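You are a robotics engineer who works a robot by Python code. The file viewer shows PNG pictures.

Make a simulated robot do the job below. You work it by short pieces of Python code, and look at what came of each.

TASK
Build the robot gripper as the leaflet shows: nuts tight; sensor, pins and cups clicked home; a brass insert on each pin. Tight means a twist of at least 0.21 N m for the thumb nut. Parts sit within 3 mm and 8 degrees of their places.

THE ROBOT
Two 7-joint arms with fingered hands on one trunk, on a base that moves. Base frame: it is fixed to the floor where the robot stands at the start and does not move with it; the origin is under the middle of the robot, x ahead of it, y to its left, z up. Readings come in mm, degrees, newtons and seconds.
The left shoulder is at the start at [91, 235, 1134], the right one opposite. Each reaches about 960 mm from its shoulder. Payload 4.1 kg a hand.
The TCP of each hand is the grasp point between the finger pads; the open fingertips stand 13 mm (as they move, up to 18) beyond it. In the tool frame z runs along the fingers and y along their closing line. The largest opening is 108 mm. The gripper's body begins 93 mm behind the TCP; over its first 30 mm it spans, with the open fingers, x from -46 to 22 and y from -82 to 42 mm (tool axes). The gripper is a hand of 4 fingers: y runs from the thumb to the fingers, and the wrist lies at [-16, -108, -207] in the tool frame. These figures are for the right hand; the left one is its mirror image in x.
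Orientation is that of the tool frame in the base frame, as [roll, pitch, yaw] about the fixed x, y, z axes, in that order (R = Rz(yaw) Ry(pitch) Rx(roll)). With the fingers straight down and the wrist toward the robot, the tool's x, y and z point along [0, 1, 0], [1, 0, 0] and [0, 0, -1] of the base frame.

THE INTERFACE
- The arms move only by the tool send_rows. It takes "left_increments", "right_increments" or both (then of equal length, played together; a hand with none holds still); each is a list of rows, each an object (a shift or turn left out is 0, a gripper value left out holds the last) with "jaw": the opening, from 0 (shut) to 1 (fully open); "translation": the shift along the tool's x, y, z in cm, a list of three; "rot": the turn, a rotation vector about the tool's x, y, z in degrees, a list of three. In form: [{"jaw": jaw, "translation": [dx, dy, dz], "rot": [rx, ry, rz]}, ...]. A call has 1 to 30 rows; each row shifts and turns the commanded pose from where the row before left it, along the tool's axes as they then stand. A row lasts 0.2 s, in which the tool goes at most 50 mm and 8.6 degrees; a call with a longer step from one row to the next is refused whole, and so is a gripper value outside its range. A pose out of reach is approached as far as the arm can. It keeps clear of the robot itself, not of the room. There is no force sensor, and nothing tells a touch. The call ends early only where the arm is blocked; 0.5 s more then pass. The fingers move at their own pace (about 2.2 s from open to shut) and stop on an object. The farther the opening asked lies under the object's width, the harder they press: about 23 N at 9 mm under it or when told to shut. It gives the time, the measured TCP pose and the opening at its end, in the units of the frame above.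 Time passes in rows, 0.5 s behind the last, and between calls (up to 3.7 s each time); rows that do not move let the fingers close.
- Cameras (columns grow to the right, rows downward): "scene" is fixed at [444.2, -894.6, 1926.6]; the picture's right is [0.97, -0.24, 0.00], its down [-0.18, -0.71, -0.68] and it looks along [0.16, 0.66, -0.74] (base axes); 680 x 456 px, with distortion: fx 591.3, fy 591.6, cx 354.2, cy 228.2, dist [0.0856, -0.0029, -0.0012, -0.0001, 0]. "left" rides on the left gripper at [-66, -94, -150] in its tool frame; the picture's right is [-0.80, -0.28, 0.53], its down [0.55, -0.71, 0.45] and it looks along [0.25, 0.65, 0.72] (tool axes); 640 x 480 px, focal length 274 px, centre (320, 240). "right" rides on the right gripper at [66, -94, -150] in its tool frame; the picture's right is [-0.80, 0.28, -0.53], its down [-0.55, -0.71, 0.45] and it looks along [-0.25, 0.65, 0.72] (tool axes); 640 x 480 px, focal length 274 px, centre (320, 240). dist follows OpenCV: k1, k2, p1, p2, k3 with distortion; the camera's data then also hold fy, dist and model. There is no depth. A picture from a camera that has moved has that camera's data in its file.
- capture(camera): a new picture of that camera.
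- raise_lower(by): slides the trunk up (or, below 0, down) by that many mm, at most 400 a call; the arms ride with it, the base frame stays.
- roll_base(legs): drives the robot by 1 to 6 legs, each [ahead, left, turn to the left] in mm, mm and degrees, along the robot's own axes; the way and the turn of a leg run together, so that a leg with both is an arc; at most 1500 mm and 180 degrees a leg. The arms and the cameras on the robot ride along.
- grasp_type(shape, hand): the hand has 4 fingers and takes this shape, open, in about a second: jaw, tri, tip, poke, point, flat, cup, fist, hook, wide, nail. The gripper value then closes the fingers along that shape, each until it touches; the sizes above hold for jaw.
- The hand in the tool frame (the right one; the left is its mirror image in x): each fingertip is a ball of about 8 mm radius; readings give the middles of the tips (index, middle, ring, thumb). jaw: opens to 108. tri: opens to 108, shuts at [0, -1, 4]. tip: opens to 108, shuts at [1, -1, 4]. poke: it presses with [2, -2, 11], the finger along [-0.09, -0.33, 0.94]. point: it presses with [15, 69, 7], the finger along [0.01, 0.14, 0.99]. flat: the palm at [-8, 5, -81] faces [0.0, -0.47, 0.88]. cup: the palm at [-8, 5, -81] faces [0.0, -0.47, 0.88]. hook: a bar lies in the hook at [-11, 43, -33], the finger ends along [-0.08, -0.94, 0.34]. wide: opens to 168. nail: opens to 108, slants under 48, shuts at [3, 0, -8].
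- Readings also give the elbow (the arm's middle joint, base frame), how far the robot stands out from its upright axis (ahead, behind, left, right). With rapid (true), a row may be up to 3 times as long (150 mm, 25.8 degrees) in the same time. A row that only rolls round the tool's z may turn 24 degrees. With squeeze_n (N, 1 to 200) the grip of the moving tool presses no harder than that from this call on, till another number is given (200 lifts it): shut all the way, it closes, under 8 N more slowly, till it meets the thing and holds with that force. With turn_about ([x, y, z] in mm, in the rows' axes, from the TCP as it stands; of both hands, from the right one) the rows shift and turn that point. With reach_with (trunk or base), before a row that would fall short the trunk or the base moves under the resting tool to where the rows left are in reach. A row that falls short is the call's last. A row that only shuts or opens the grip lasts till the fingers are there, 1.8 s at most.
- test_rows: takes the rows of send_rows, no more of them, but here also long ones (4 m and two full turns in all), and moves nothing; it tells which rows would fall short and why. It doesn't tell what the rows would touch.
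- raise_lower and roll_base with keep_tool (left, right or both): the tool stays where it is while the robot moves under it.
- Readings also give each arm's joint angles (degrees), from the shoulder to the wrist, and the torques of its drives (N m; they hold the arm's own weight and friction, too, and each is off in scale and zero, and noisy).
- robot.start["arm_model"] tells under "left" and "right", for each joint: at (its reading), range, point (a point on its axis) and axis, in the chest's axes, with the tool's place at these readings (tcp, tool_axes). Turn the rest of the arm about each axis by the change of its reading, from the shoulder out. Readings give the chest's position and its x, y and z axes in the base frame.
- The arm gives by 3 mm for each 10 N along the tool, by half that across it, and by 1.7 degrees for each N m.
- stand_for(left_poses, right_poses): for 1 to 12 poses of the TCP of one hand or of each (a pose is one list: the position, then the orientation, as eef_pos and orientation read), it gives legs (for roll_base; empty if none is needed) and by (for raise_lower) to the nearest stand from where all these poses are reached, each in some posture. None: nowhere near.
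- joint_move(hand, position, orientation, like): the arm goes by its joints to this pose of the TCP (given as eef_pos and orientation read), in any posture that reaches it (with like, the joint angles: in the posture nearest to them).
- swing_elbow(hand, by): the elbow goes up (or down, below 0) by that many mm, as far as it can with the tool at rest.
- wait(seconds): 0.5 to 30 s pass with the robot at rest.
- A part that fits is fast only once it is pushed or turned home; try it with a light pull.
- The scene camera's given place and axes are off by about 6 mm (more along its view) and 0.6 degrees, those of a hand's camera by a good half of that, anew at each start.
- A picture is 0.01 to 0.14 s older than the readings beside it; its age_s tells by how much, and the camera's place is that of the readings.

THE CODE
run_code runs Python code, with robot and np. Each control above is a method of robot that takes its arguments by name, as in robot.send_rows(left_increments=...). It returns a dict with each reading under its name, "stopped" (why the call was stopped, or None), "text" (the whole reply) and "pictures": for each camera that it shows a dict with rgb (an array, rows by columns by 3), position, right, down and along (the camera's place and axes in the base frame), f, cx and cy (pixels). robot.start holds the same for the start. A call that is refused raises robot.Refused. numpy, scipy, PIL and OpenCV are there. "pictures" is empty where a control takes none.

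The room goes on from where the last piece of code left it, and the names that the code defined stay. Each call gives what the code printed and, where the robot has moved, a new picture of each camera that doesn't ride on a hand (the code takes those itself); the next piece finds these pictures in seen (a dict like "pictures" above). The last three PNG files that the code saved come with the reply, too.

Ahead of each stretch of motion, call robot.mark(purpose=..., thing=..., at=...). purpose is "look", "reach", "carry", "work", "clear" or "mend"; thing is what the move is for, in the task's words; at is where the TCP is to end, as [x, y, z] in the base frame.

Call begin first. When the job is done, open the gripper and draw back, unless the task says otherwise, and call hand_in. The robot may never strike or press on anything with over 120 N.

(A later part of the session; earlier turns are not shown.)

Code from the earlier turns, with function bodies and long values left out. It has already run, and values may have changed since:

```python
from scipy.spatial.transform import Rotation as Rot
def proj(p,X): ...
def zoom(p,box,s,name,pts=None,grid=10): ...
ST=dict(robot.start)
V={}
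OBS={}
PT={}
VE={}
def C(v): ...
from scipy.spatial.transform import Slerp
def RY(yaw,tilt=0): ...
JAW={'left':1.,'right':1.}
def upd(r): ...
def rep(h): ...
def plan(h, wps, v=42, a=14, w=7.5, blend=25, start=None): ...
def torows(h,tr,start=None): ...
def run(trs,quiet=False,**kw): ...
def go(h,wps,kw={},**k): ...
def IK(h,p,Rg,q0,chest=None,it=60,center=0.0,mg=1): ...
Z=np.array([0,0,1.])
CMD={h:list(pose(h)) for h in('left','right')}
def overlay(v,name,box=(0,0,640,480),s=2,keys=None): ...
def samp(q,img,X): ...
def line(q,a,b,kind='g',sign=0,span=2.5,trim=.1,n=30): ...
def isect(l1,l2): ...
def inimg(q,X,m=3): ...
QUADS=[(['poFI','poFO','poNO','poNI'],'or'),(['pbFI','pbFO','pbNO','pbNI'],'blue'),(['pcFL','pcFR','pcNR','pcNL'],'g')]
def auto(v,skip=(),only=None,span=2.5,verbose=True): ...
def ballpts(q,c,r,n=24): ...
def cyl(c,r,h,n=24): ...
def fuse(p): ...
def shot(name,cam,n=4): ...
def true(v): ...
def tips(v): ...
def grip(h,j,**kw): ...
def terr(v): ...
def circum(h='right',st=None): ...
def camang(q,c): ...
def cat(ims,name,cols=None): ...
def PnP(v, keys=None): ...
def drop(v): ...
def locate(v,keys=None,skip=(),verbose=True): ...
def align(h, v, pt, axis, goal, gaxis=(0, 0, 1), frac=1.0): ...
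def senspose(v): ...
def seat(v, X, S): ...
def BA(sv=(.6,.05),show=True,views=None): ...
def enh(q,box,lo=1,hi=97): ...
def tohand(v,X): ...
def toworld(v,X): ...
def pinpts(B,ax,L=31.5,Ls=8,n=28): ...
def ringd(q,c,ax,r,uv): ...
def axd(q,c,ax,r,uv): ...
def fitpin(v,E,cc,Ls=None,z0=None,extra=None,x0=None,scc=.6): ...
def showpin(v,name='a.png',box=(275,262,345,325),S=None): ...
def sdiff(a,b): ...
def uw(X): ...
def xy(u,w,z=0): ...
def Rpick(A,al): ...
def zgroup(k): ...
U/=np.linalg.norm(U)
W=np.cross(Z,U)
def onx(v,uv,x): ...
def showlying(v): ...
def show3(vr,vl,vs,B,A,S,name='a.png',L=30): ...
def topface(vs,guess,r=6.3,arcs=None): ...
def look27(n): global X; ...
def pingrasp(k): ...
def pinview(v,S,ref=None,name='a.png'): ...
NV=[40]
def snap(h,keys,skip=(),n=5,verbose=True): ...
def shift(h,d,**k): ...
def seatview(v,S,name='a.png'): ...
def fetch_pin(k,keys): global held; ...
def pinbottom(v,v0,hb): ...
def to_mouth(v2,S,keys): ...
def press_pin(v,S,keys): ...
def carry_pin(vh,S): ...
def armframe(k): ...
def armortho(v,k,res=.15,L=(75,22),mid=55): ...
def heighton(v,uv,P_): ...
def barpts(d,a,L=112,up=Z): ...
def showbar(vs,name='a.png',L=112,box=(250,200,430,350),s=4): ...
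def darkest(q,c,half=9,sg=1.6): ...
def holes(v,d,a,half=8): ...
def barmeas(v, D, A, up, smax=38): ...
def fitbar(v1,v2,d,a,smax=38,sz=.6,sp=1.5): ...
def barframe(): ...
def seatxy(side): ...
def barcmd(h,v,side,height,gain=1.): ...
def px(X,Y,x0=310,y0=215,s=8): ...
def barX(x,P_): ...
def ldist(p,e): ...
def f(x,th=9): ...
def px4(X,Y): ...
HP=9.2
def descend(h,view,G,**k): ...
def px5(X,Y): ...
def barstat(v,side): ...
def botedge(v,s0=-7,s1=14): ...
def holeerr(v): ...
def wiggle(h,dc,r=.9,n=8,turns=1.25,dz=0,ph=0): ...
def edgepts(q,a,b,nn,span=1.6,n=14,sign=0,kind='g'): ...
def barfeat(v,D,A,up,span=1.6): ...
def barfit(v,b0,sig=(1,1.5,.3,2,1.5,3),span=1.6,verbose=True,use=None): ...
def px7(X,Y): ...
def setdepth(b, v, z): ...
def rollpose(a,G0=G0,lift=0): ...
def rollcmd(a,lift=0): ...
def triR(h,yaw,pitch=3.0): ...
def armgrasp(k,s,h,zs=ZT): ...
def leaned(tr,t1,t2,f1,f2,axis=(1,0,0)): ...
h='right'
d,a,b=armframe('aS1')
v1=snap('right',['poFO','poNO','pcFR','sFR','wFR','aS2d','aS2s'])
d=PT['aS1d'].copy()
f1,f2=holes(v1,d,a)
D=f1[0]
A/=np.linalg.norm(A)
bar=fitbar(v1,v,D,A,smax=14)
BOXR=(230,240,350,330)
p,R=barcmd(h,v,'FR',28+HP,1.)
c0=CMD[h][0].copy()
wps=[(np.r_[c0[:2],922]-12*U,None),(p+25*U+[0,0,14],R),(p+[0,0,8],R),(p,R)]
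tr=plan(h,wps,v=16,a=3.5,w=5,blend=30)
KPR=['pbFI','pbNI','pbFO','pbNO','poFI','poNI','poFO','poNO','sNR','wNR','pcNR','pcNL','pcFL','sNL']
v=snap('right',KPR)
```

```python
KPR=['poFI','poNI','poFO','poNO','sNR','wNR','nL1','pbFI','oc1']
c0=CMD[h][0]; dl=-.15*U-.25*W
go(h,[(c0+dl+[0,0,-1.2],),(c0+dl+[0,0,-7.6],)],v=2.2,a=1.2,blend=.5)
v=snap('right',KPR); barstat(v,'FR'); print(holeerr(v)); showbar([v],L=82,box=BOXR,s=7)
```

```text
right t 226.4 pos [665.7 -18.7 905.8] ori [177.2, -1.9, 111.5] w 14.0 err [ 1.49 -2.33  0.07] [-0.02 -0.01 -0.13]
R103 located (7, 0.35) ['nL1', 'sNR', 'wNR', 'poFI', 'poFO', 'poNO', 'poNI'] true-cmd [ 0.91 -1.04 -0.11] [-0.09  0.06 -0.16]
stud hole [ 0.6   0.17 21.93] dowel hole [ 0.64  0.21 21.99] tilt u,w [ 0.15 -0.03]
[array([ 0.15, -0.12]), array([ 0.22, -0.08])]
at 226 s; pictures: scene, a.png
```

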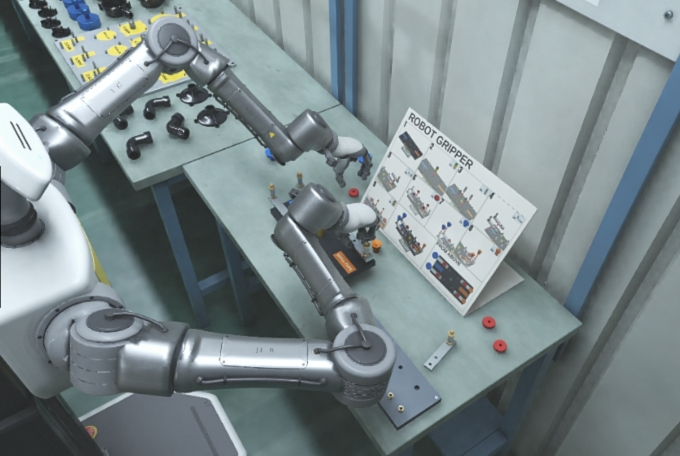

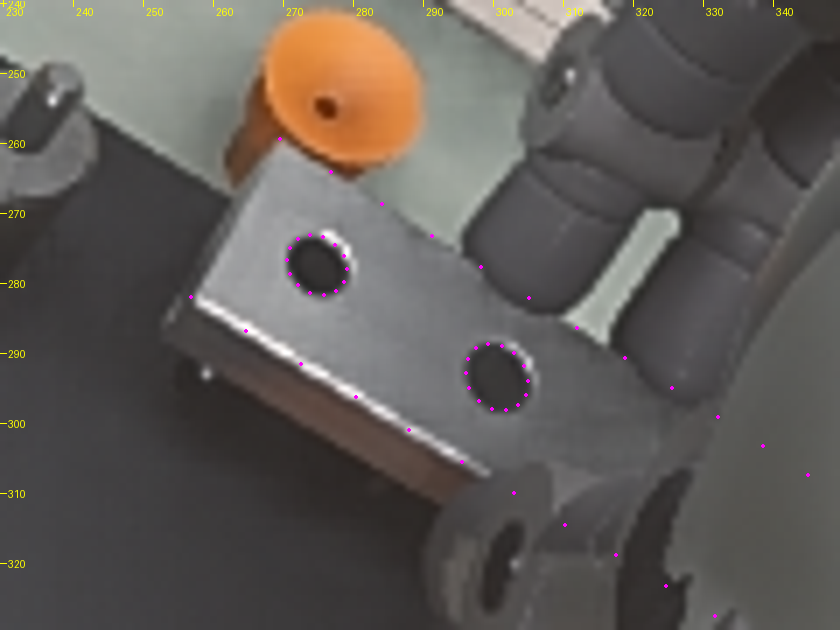

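```python
c0=CMD[h][0]; dl=-.65*U-.05*W
go(h,[(c0+dl+[0,0,-.5],),(c0+dl+[0,0,-4],)],v=1.6,a=1.,blend=.3)
v=snap('right',KPR); barstat(v,'FR'); print(holeerr(v)); showbar([v],L=82,box=BOXR,s=7)
```

```text
right t 227.7 pos [664.5 -18.3 902.2] ori [177.2, -1.9, 111.5] w 14.0 err [ 0.56 -2.53  0.47] [-0.02 -0.01 -0.13]
R104 located (7, 0.24) ['nL1', 'sNR', 'wNR', 'poFI', 'poFO', 'poNO', 'poNI'] true-cmd [ 0.34 -1.09  0.03] [-0.13  0.03 -0.21]
stud hole [-0.19 -0.42 18.06] dowel hole [-0.15 -0.36 18.1 ] tilt u,w [ 0.11 -0.04]
[array([ 0.06, -0.17]), array([ 0.07, -0.08])]
at 228 s; pictures: scene, a.png
```

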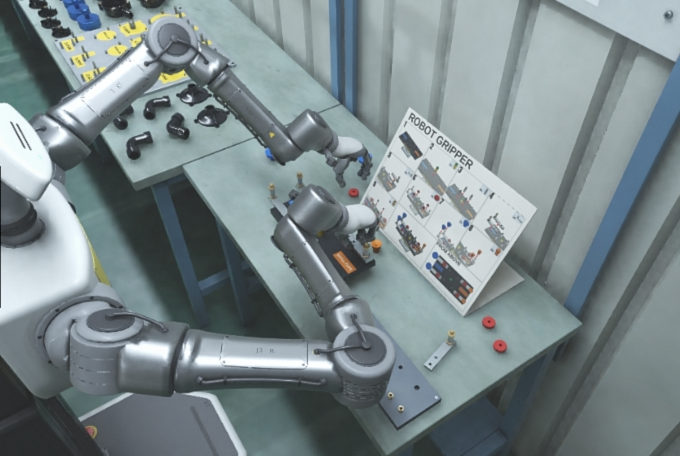

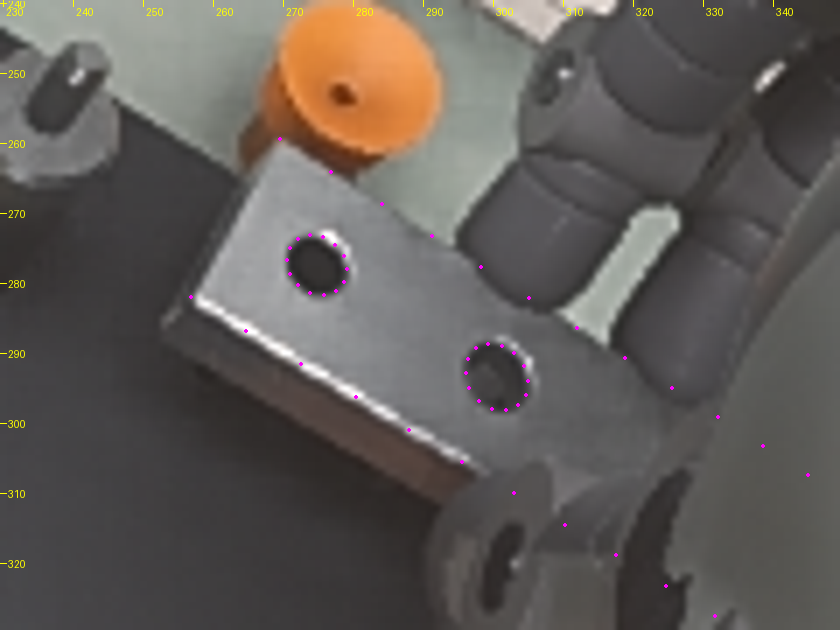

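```python
c0=CMD[h][0]; dl=.05*U+.25*W
go(h,[(c0+dl+[0,0,-2],),(c0+dl+[0,0,-12.8],)],v=2.6,a=1.,blend=.5)
v=snap('right',KPR); barstat(v,'FR'); print(holeerr(v)); showbar([v],L=82,box=BOXR,s=7)
```

```text
right t 229.8 pos [665.  -17.5 889.3] ori [177.2, -1.9, 111.5] w 14.0 err [ 0.8  -1.76  0.37] [-0.02 -0.01 -0.13]
R105 located (7, 0.27) ['nL1', 'sNR', 'wNR', 'poFI', 'poFO', 'poNO', 'poNI'] true-cmd [ 0.88 -0.68 -0.24] [-0.07  0.22 -0.19]
stud hole [-0.37  0.43  5.02] dowel hole [-0.32  0.49  5.1 ] tilt u,w [0.23 0.12]
[array([0.41, 0.31]), array([0.48, 0.23])]
at 230 s; pictures: scene, a.png
```

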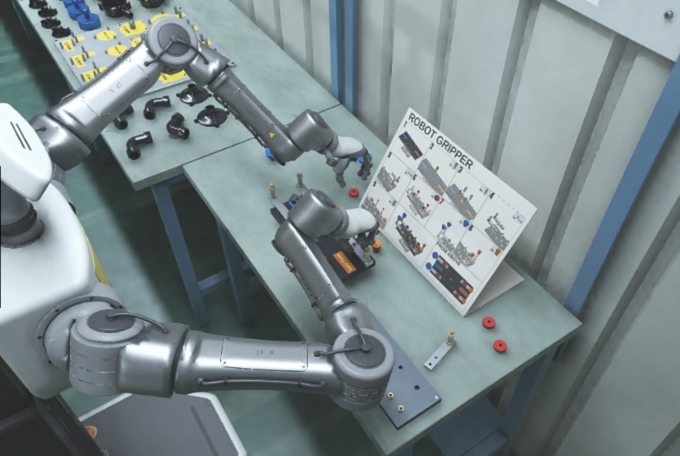

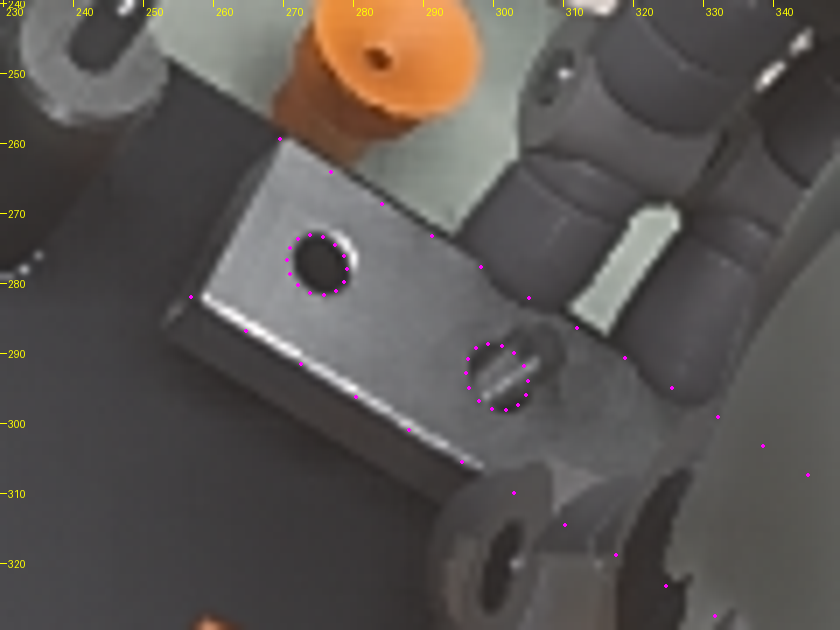

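```python
go(h,[(CMD[h][0]+[0,0,-5.5]-.2*W,)],v=2.2,a=1.2)
v=snap('right',KPR); barstat(v,'FR'); print(holeerr(v),ST['right_fingertips']); showbar([v],L=82,box=BOXR,s=7)
print(ST['right_joint angles'],[ST[k] for k in ST if 'allow' in k])
G2,Rg2=armgrasp('aS2',29,'right'); print(uw(G2),Rot.from_matrix(Rg2).as_euler('xyz',degrees=True))
c0=CMD[h][0].copy(); pH=G2+[0,0,36]-[.5,-1.2,-.5]
wps=[(c0+[0,0,.8],None,.25),(c0+[0,0,72],None,.27),(np.r_[(c0*.25+G2*.75)[:2],950],RY(195,-2),.3),(pH+[0,0,35],Rg2,.3),(pH,Rg2,.3)]
tr=plan(h,wps[1:],v=38,a=12,w=8,blend=30); print(len(tr)); print(robot.test_rows(right_increments=torows(h,tr)[:30])['text'][:400])
qj=np.array(ST['right_joint angles'])
for p_,R_,_ in tr[::2]:
    qj,e_,pt=IK('right',p_,R_,qj,center=.3); print(qj.round(),round(e_,1),uw(p_).round())
```

```text
right t 231.1 pos [664.2 -17.5 884. ] ori [177.2, -1.9, 111.5] w 13.0 err [ 0.19 -1.7   0.57] [-0.02 -0.01 -0.13]
R106 located (7, 0.92) ['nL1', 'sNR', 'wNR', 'poFI', 'poFO', 'poNO', 'poNI'] true-cmd [ 0.23 -0.84  1.04] [-0.06  0.17 -0.17]
stud hole [-0.44 -0.42  0.79] dowel hole [-0.39 -0.37  0.87] tilt u,w [0.22 0.06]
[array([-0.07, -0.09]), array([0.04, 0.02])] [[9.5, 14.4, 4.7], [-10.4, 13.9, 3.3], [-27.0, -3.7, -70.9], [-0.2, -17.8, 2.4]]
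[67.3, 49.7, -71.6, 122.0, 38.1, -82.4, 87.8] [[90.0, -240.0], [40.0, -100.0]]
[385.47  53.35 -57.18] [ 178.2   -3.  -145. ]
19
every row is in reach
right fingertips at the last pose, as now bent (base frame): [[760.0, -281.0, 845.0], [777.0, -271.0, 845.0], [806.0, -275.0, 918.0], [787.0, -302.0, 845.0]]
[ 70.  50. -73. 122.  40. -81.  89.] 0.0 [91. 40. 25.]
[ 76.  53. -73. 123.  48. -82.  88.] 0.0 [95. 41. 77.]
[ 75.  62. -71. 124.  53. -66.  69.] 0.0 [132.  42.  84.]
[ 74.  70. -71. 121.  66. -52.  44.] 0.0 [174.  44.  83.]
[ 75.  74. -71. 115.  88. -46.  11.] 0.0 [216.  46.  82.]
[ 72.  75. -65. 105. 110. -53. -23.] 0.0 [257.  48.  81.]
[ 69.  72. -57.  93. 121. -68. -48.] 0.0 [299.  50.  80.]
[ 66.  66. -53.  77. 123. -85. -70.] 0.0 [350.  52.  45.]
[ 65.  61. -55.  65. 122. -94. -85.] 0.0 [384.  53.   1.]
[ 64.  60. -56.  64. 122. -93. -87.] 0.0 [384.  53. -21.]
at 231 s; pictures: scene, a.png
```

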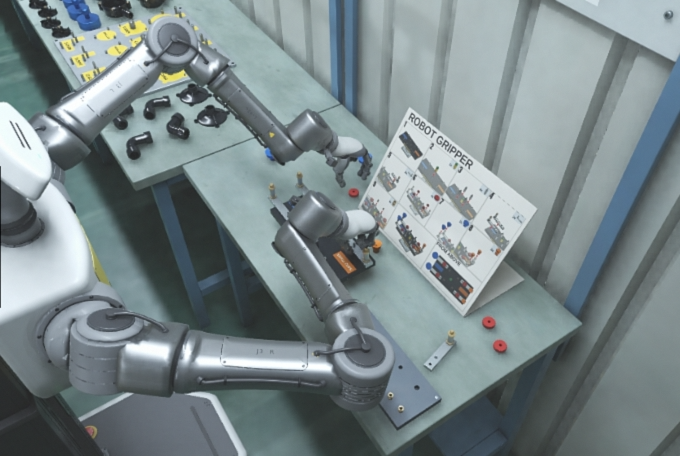

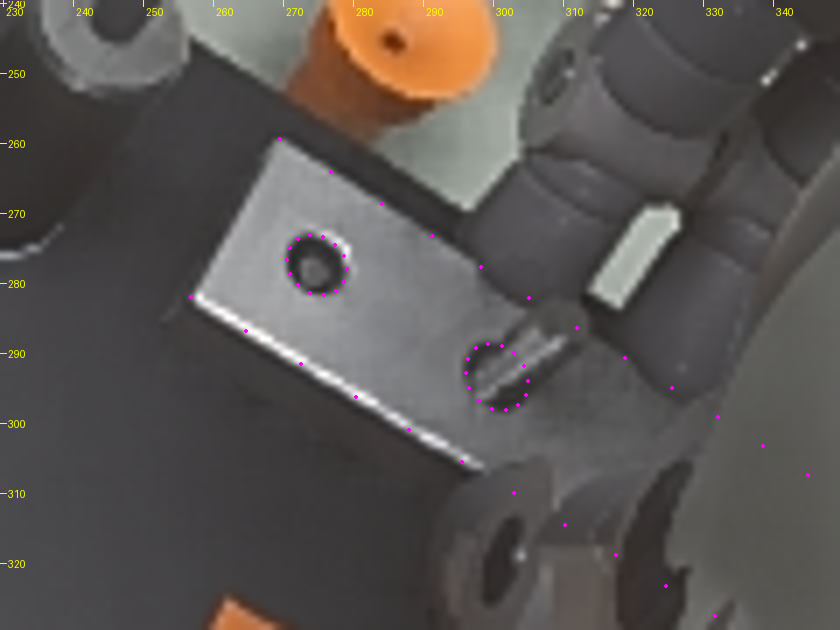

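```python
robot.mark(purpose='clear',thing='first short arm',at=[float(x) for x in c0+[0,0,70]])
run({h:[(c0+[0,0,.8],CMD[h][1],.25)]},quiet=True)
robot.mark(purpose='reach',thing='second short arm',at=[float(x) for x in G2])
wps=[(c0+[0,0,82],None,.27),(np.r_[(c0*.25+G2*.75)[:2],955],RY(195,-2),.3),(pH+[0,0,35],Rg2,.3),(pH,Rg2,.3)]
go(h,wps,v=38,a=12,w=8,blend=28); print(ST['right_joint angles'])
v=snap('right',['aS2d','aS2s','poFI','poNI','poFO','poNO','nR1','nR2','i1','i2','i3','i4']); q=C(v); d,a,b=armframe('aS2'); overlay(v,'a.png',s=2); zoom(q,(220,230,350,340),8,'b.png',proj(q,barpts(d,a,82)))
```

```text
right t 237.1 pos [ 778.3 -288.9  849.6] ori [178.2, -3.3, -145.1] w 32.6 err [ 1.87 -2.46  0.2 ] [-0.17  0.25 -0.1 ]
[63.3, 60.3, -54.2, 65.0, 120.9, -93.1, -86.4]
R107 located (11, 0.2) ['i1', 'i2', 'i3', 'i4', 'nR1', 'aS2d', 'aS2s', 'poFI', 'poFO', 'poNO', 'poNI'] true-cmd [ 1.76 -1.58 -0.47] [-0.19  0.16 -0.1 ]
at 237 s; pictures: scene, a.png, b.png
```

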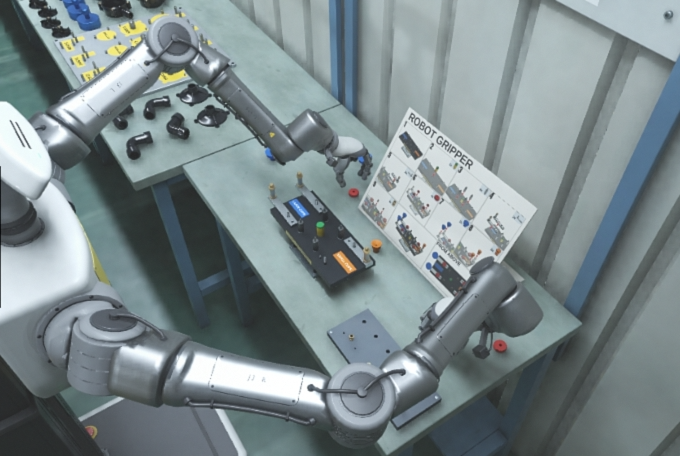

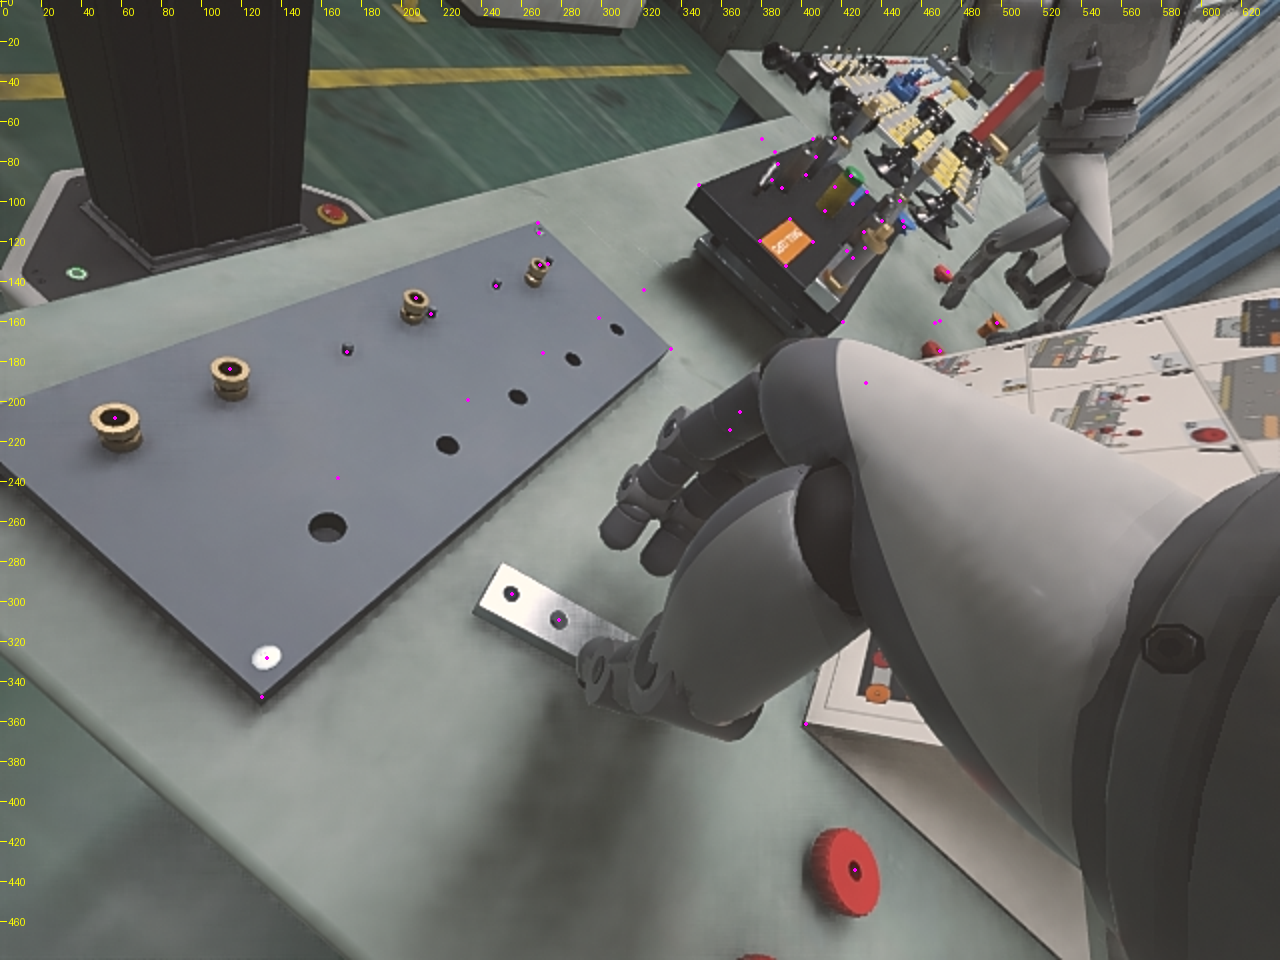

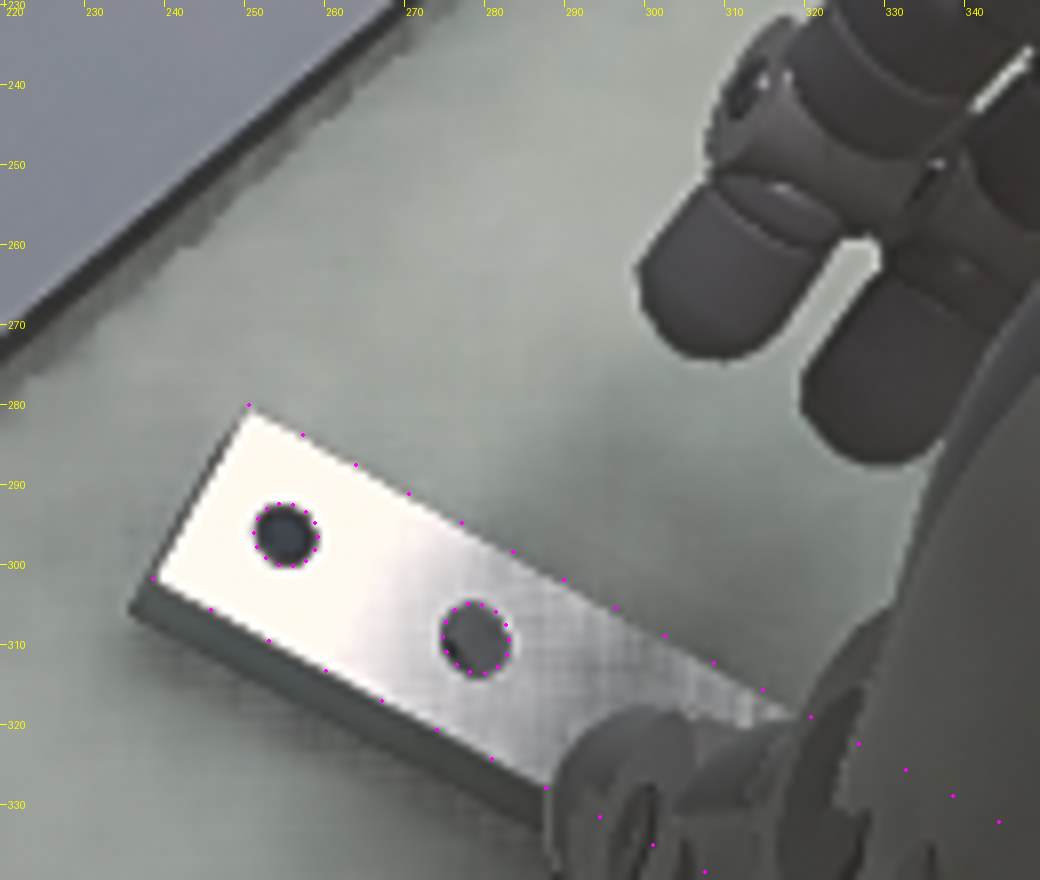

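```python
descend(h,v,G2-[0,0,.5],v=12,a=5)
r=grip(h,0.,squeeze_n=12); rep(h)
v1=snap('right',['nR1','nR2','i1','i2','i3','i4','tS1','tS2']); print([uw(t) for t in tips(v1)])
for z in(809.,810.,811):
    d=PT['aS2d'].copy(); d[2]=z; f1,f2=holes(v1,d,a); print(z,'spacing',np.linalg.norm(f1[0]-f2[0]).round(2),tohand(v1,f2[0]),f1[1:],f2[1:])
zoom(C(v1),(230,240,350,330),7,'a.png')
```

```text
right t 238.5 pos [ 776.1 -287.9  813.3] ori [178.2, -3.2, -145.1] w 32.5 err [ 0.93 -1.84  0.42] [-0.12  0.16 -0.1 ]
grip 14.5 [[8.5, 14.0, 4.0], [-9.0, 11.8, 4.4], [-26.9, -7.9, -60.3], [-0.3, -20.2, 2.6]]
right t 239.8 pos [ 776.  -287.6  813.5] ori [178.5, -3.1, -145.0] w 14.5 err [ 0.83 -1.54  0.62] [-0.3  -0.09  0.02]
R108 located (6, 0.06) ['tS2', 'i1', 'i2', 'i3', 'i4', 'nR1'] true-cmd [-0.08 -1.68  1.  ] [-0.37  0.06 -0.02]
[array([373.56,  39.56, -59.34]), array([371.18,  56.98, -60.79]), array([386.34,  83.29,   2.23]), array([404.36,  56.89, -59.36])]
809.0 spacing 20.99 [ 6.02 -2.65  5.16] (np.float64(3.1368802004204586), 0.07479390831501398, np.float64(1.0)) (np.float64(3.946654370835538), 0.18865680350612046, np.float64(0.9375))
810.0 spacing 20.86 [ 6.38 -3.21  4.16] (np.float64(3.117155415263086), 0.0746765798987461, np.float64(1.0)) (np.float64(3.921020585876586), 0.18828876811577344, np.float64(0.9375))
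811 spacing 20.65 [ 6.82 -3.81  3.17] (np.float64(3.097411435247722), 0.07456339566650305, np.float64(1.0)) (np.float64(3.854960877369761), 0.22077154445161207, np.float64(0.9375))
at 240 s; pictures: scene, a.png
```

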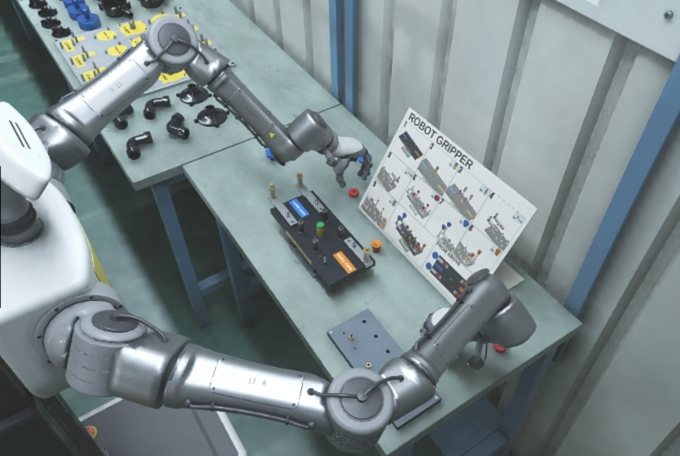

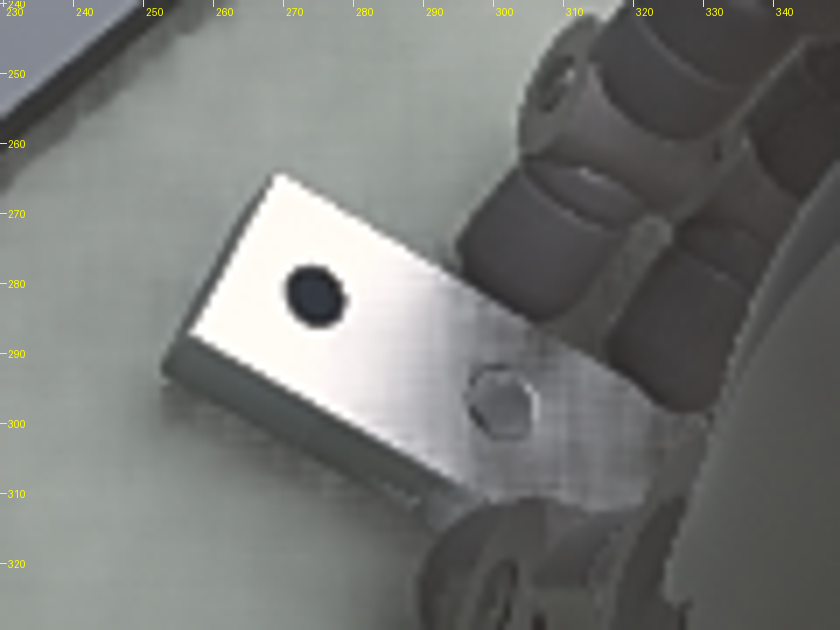

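```python
c=CMD[h][0]+[0,0,1.2]
run({h:[(c,CMD[h][1],0.)]*2},quiet=True); print(ST['right_fingertips'])
v1=snap('right',['nR1','nR2','i1','i2','i3','i4','tS1','tS2']); print([uw(t) for t in tips(v1)]); zoom(C(v1),(230,240,350,330),7,'a.png')
```

```text
[[8.8, 12.0, 3.6], [-9.6, 12.4, 4.7], [-27.5, -4.7, -71.0], [-1.2, -18.2, 3.1]]
R109 located (6, 0.08) ['tS2', 'i1', 'i2', 'i3', 'i4', 'nR1'] true-cmd [-0.   -2.23  0.58] [-0.33  0.14 -0.06]
[array([376.11,  39.69, -58.17]), array([370.99,  57.27, -60.32]), array([383.85,  83.67,  13.71]), array([402.73,  57.08, -59.1 ])]
at 241 s; pictures: scene, a.png
```

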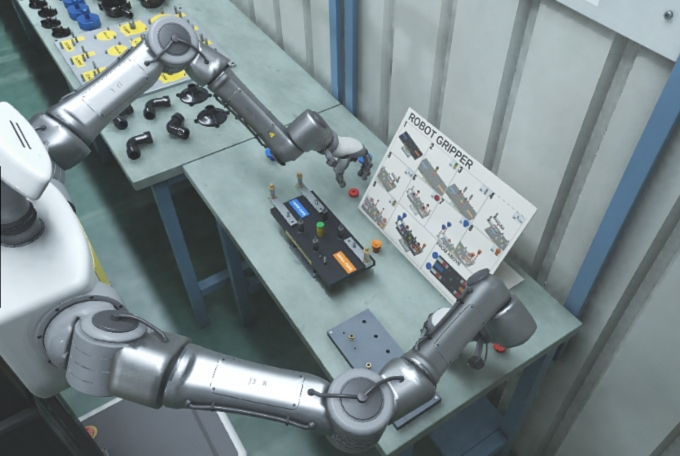

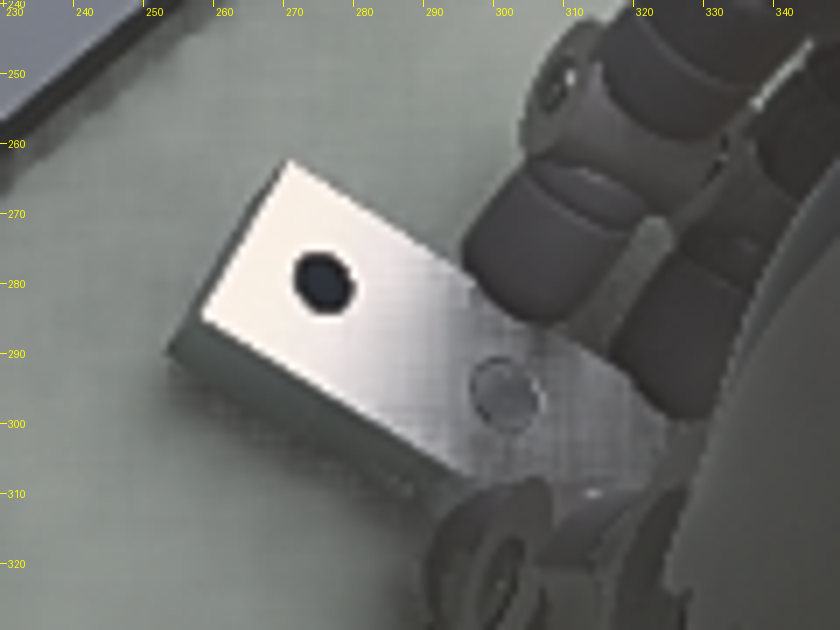

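```python
d=PT['aS2d'].copy(); d[2]=809.3; f1,f2=holes('R108',d,a); D=f1[0]; A=f2[0]-D; A/=np.linalg.norm(A)
b0=dict(d=tohand('R108',D),s=tohand('R108',D+21.02*A),up=true('R108')[1].T@Z)
bb=barfit('R108',b0,sig=(1,1.5,.1,2,2,3)); _=barfit('R109',bb,sig=(1,2,.2,2,2,3),span=2.2)
robot.mark(purpose='carry',thing='second short arm onto near-right stud and dowel',at=[float(x) for x in xy(93,-38,14)])
go(h,[(CMD[h][0]+[0,0,15],)],v=4,a=2)
v='R%d'%NV[0]; NV[0]+=1; shot(v,h,5); print(ST['right_fingertips']); bar=barfit(v,bb,sig=(1,2,.2,2,2,3),span=2.2); print(bar); showbar(['R109',v],L=82,box=BOXR,s=5)
```

```text
barfit R108 along,across,up,roll,pitch,yaw [ 0.29  0.04 -0.   -2.61 -3.24 -1.82] ['d', 'far', 'near', 'bot', 'end', 'endb'] [ 0.9  1.  -0.5  0.7  0.  -0.2  0.   0.9  0.2 -2.  -1.2 -2.2]
barfit R109 along,across,up,roll,pitch,yaw [ 0.36  0.92  0.   -0.88  0.61 -1.33] ['far', 'near', 'end', 'endb'] [-0.6  0.8 -0.4  0.2  1.5 -0.3 -0.3 -1.2]
right t 243.2 pos [ 775.4 -286.8  828.9] ori [178.2, -3.2, -145.1] w 13.7 err [ 0.23 -0.74 -0.18] [-0.12  0.16 -0.1 ]
[[8.8, 12.0, 3.6], [-9.6, 12.4, 4.7], [-27.5, -4.7, -71.0], [-1.2, -18.2, 3.1]]
barfit R110 along,across,up,roll,pitch,yaw [ 0.53  0.71  0.01 -1.41  1.59 -1.72] ['far', 'near', 'bot', 'end', 'endb'] [-1.1  0.7 -0.4 -0.   0.1  0.5  2.5 -0.4 -0.4 -1.7]
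{'d': array([26.1 , -0.59,  6.8 ]), 's': array([ 5.21, -1.94,  4.91]), 'up': array([ 0.08,  0.1 , -0.99])}
at 243 s; pictures: scene, a.png
```

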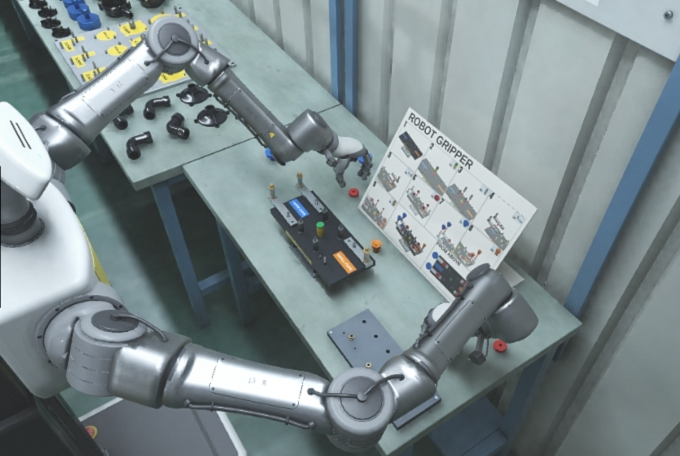

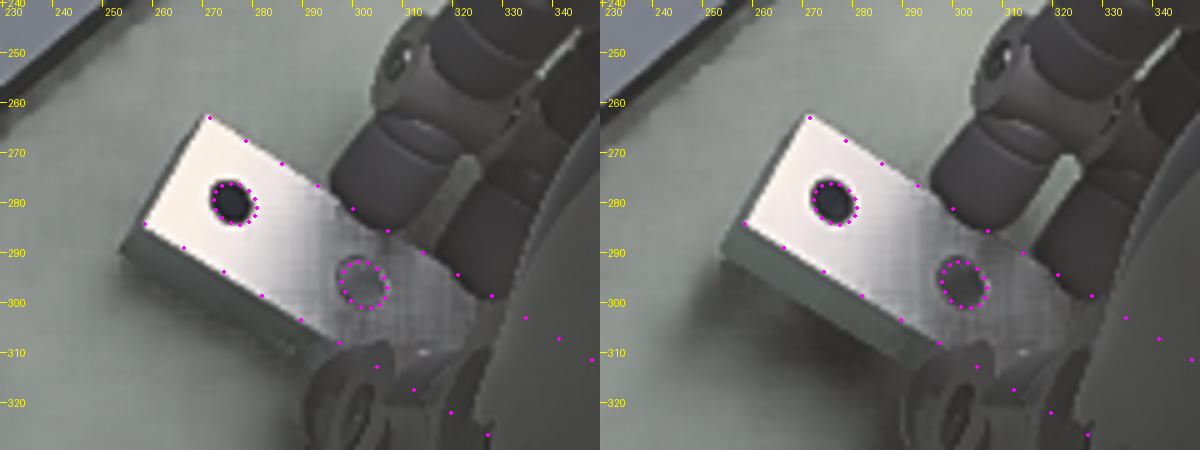

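```python
d=PT['aS2d'].copy(); d[2]=809.3; f1,f2=holes('R108',d,a); D=f1[0]; A=f2[0]-D; A/=np.linalg.norm(A)
bar=fitbar('R108',v,D,A,smax=14,sz=.3); print(bar)
p,R=barcmd(h,v,'NR',28+HP,1.); p=p+(terr(v)-[.7,-.7,-.5])
c0=CMD[h][0].copy(); Rm=Slerp([0,1],Rot.from_matrix(np.array([CMD[h][1],R])))
wps=[(np.r_[c0[:2],915]-25*U-15*W,Rm(.15).as_matrix()),(p+55*U+[0,0,20],Rm(.93).as_matrix()),(p+[0,0,12],R),(p,R)]
tr=plan(h,wps,v=19,a=3.5,w=5.5,blend=32); print(len(tr),robot.test_rows(right_increments=torows(h,tr)[:30])['text'][:50])
qj=np.array(ST['right_joint angles'])
for p_,R_,_ in tr[::3]:
    qj,e_,pt=IK('right',p_,R_,qj,center=.3); print(qj.round(),round(e_,1),uw(p_).round())
```

```text
moved on table [0. 0. 0.] 0.0 spacing 20.87
change in hand (along,across,up,roll,pitch,yaw) [ -0.29   4.4    0.42 -11.78  -0.19   5.76] res [  3.4  -4.7  -4.5   6.7   8.7  -4.7   3.  -10.9  -0.4   2.9   1.4  -5.9  -0.1   2.9] ['d', 's', 'far', 'bot'] (0.07, 0.24) (0.06, 0.09)
{'d': array([26.98, -1.02,  4.91]), 's': array([ 6.87, -3.84,  2.83]), 'up': array([ 0.07,  0.23, -0.97])}
28 every row is in reach
right fingertips at the last
[ 62.  59. -54.  65. 120. -92. -87.] 0.0 [382.  52. -38.]
[ 61.  63. -52.  72. 122. -88. -79.] 0.0 [374.  47.  -9.]
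[ 60.  69. -48.  83. 122. -82. -66.] 0.0 [355.  37.  37.]
[ 55.  75. -46. 100. 117. -64. -44.] 0.0 [315.  22.  48.]
[ 53.  79. -50. 116. 101. -47. -15.] 0.0 [269.   6.  52.]
[ 51.  79. -54. 129.  67. -42.  27.] 0.0 [224.  -9.  55.]
[ 48.  71. -53. 137.  41. -59.  59.] 0.0 [178. -25.  58.]
[ 51.  59. -58. 141.  28. -80.  77.] 0.0 [130. -36.  58.]
[ 56.  52. -64. 140.  23. -89.  85.] 0.0 [ 93. -36.  52.]
[ 56.  52. -66. 139.  22. -87.  86.] 0.0 [ 91. -36.  41.]
at 243 s; pictures: scene
```

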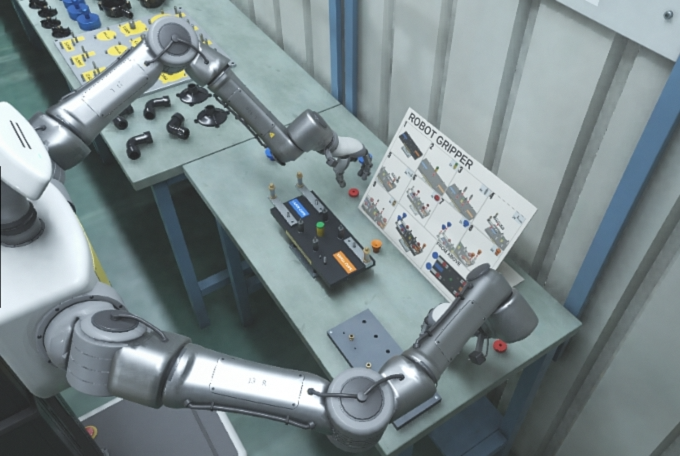

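```python
def bfr(b):
    a=b['s']-b['d']; a/=np.linalg.norm(a); up=b['up']-a*(a@b['up']); up/=np.linalg.norm(up); return np.c_[a,np.cross(up,a),up]
b1=barfit(v,bb,sig=(1,2,.2,2,2,3),span=2.2,verbose=False); Q=bfr(b1)@bfr(bb).T
a0=bb['s']-bb['d']; a0-=b0['up']*(a0@b0['up']); a0/=np.linalg.norm(a0); s0=b0['d']+21.02*a0
bar=dict(d=b1['s']+Q@(b0['d']-bb['s']),s=b1['s']+Q@(s0-bb['s']),up=Q@b0['up']); print(bar)
p,R=barcmd(h,v,'NR',28.5+HP,1.); p=p+(terr(v)-[.7,-.7,-.5])
c0=CMD[h][0].copy(); Rm=Slerp([0,1],Rot.from_matrix(np.array([CMD[h][1],R])))
wps=[(np.r_[c0[:2],915]-25*U-15*W,Rm(.15).as_matrix()),(p+55*U+[0,0,20],Rm(.93).as_matrix()),(p+[0,0,12],R),(p,R)]
tr=plan(h,wps,v=19,a=3.5,w=5.5,blend=32); print(len(tr),robot.test_rows(right_increments=torows(h,tr)[:30])['text'][:22])
run({h:tr}); print(ST['right_fingertips'],ST['right_joint angles'])
KPR2=['poFI','poNI','poFO','poNO','nL1','pbFI','pbNI','pcNL','sFR','sNL','sFL']
v=snap('right',KPR2); barstat(v,'NR'); print(holeerr(v)); showbar([v],L=82,box=BOXR,s=7); overlay(v,'b.png',s=2)
```

```text
{'d': array([26.51, -1.28,  5.4 ]), 's': array([ 5.55, -2.69,  4.71]), 'up': array([ 0.03,  0.05, -1.  ])}
29 every row is in reach

right t 250.2 pos [591.1 -42.1 912.8] ori [177.4, -1.4, 114.3] w 11.7 err [ 0.93 -1.28 -0.15] [-0.15  0.13  0.16]
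[[10.1, 12.0, 4.3], [-8.2, 11.6, 5.4], [-27.5, -4.7, -71.0], [-1.4, -19.2, 4.3]] [68.2, 53.1, -69.5, 136.9, 41.1, -90.7, 92.3]
R111 located (5, 0.18) ['nL1', 'sNL', 'sFR', 'pbFI', 'pbNI'] true-cmd [ 0.81 -1.56 -2.68] [ 0.39  0.42 -0.05]
stud hole [ 0.77 -0.25 26.36] dowel hole [ 0.75 -0.3  26.48] tilt u,w [0.32 0.23]
[array([-0.79, -2.18]), array([-0.98, -0.79])]
at 250 s; pictures: scene, a.png, b.png
```

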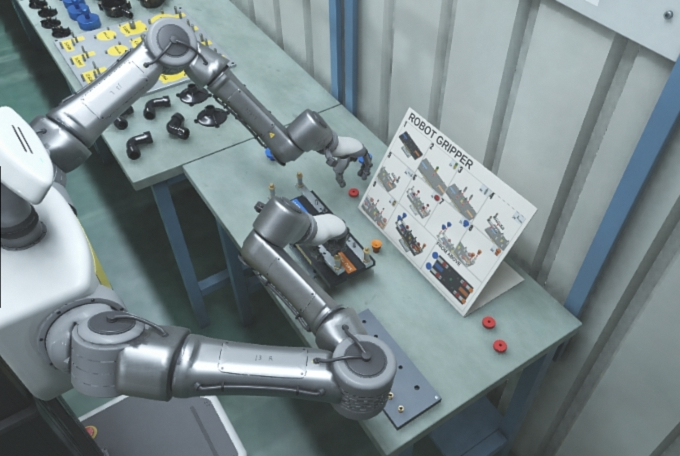

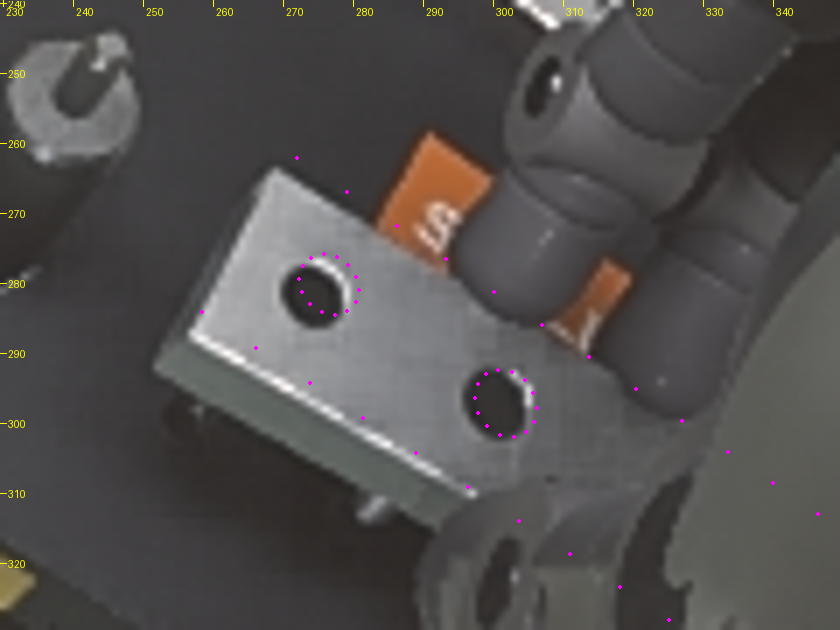

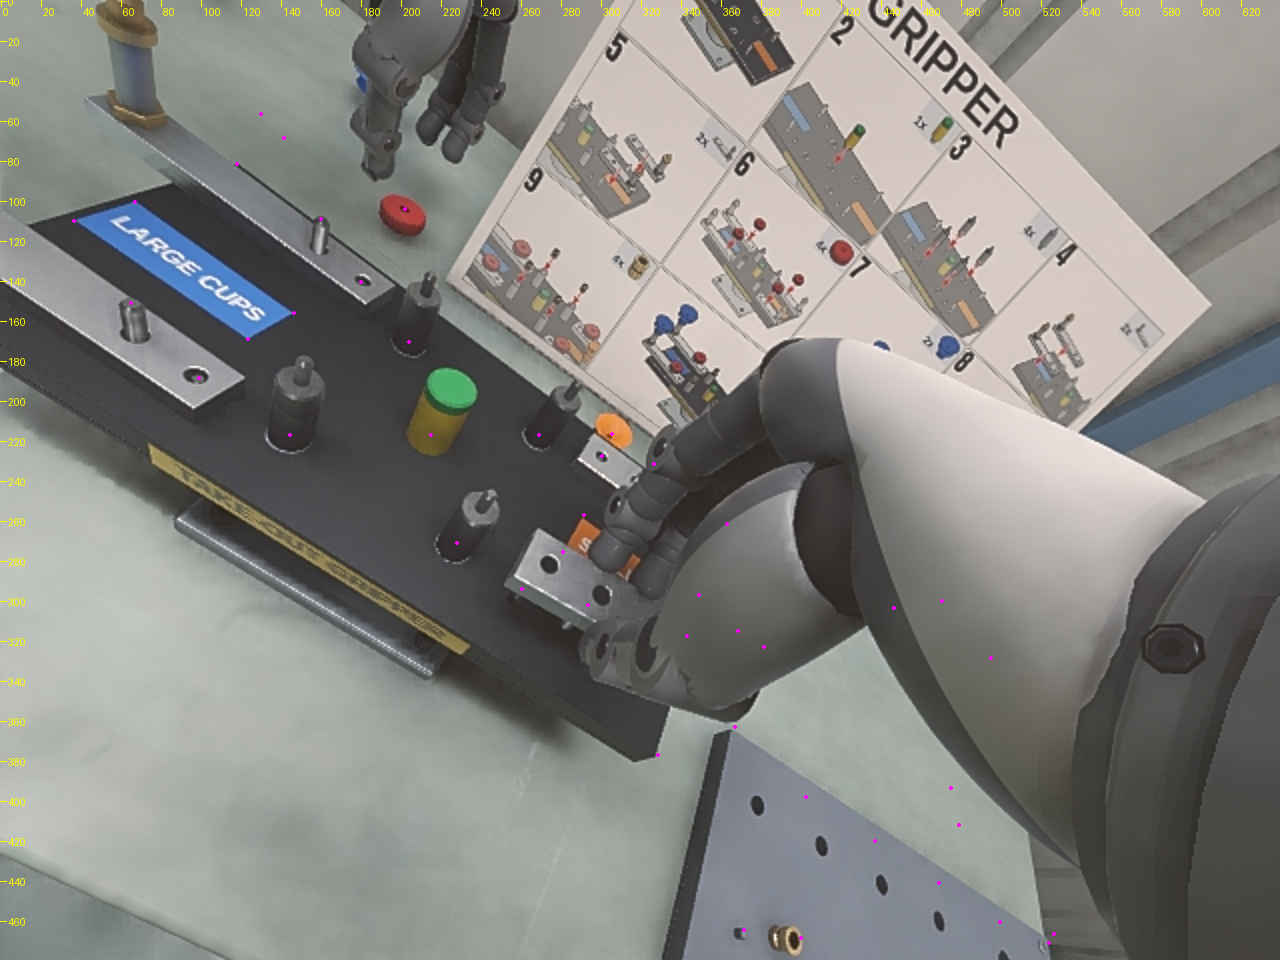

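```python
VE[v]=np.zeros(6)
def locate2(v,keys,man={}):
    for sp in(3.5,1.8):
        drop(v); auto(v,only=keys,span=sp,verbose=False)
        for k,uv in man.items(): OBS[(v,k)]=(np.array(uv,float),.35)
        r=PnP(v)
    q=C(v); print(v,r,'true-cmd',terr(v),np.degrees(Rot.from_matrix(true(v)[1]@V[v]['cmd'][1].T).as_rotvec()),{k:(proj(q,PT[k])-uv).round(1).tolist() for (vv,k),(uv,_) in OBS.items() if vv==v})
def corner(v,k,kind='or',L=8,nb=None,span=2.):
    # one corner of a flat quad from short pieces of its two edges
    q=C(v); ks=[x for x,_ in QUADS if k in x][0]; i=ks.index(k); ls=[]
    for j in(i-1,(i+1)%4):
        dd=PT[ks[j]]-PT[k]; dd/=np.linalg.norm(dd); ls.append(line(q,PT[k]+1.2*dd,PT[k]+L*dd,kind,span=span,trim=0,n=12))
    return proj(q,isect(*ls))
print([x for x,_ in QUADS])
KPR2=['nL1','pbFI','pbNI','pbFO','pbNO','sNL','wNL','i1','i2','oc1','d1','d2']
locate2(v,KPR2,{'poFI':(290.9,258.2)})
m={'poFI':corner(v,'poFI'),'pcNR':corner(v,'pcNR','g',25)}; print(m)
locate2(v,KPR2,{'poFI':m['poFI']})
overlay(v,'b.png',box=(0,80,440,480),s=3)
```

```text
[['poFI', 'poFO', 'poNO', 'poNI'], ['pbFI', 'pbFO', 'pbNO', 'pbNI'], ['pcFL', 'pcFR', 'pcNR', 'pcNL']]
R111 (9, 0.11) true-cmd [ 1.36 -1.04 -1.07] [-0.1   0.14  0.16] {'i1': [0.0, 0.0], 'nL1': [-0.0, 0.0], 'sNL': [0.1, 0.0], 'wNL': [0.1, 0.0], 'pbFI': [-0.1, -0.0], 'pbFO': [-0.1, -0.1], 'pbNO': [-0.1, -0.0], 'pbNI': [0.1, -0.1], 'poFI': [-0.4, -0.1]}
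{'poFI': array([290.55, 258.21]), 'pcNR': array([327.1 , 377.78])}
R111 (9, 0.06) true-cmd [ 1.36 -1.08 -1.04] [-0.1   0.15  0.17] {'i1': [-0.0, 0.0], 'nL1': [-0.0, 0.0], 'sNL': [0.1, 0.0], 'wNL': [0.0, 0.0], 'pbFI': [-0.1, 0.0], 'pbFO': [-0.1, -0.1], 'pbNO': [-0.0, -0.0], 'pbNI': [0.1, -0.1], 'poFI': [-0.1, -0.1]}
at 250 s; pictures: b.png
```

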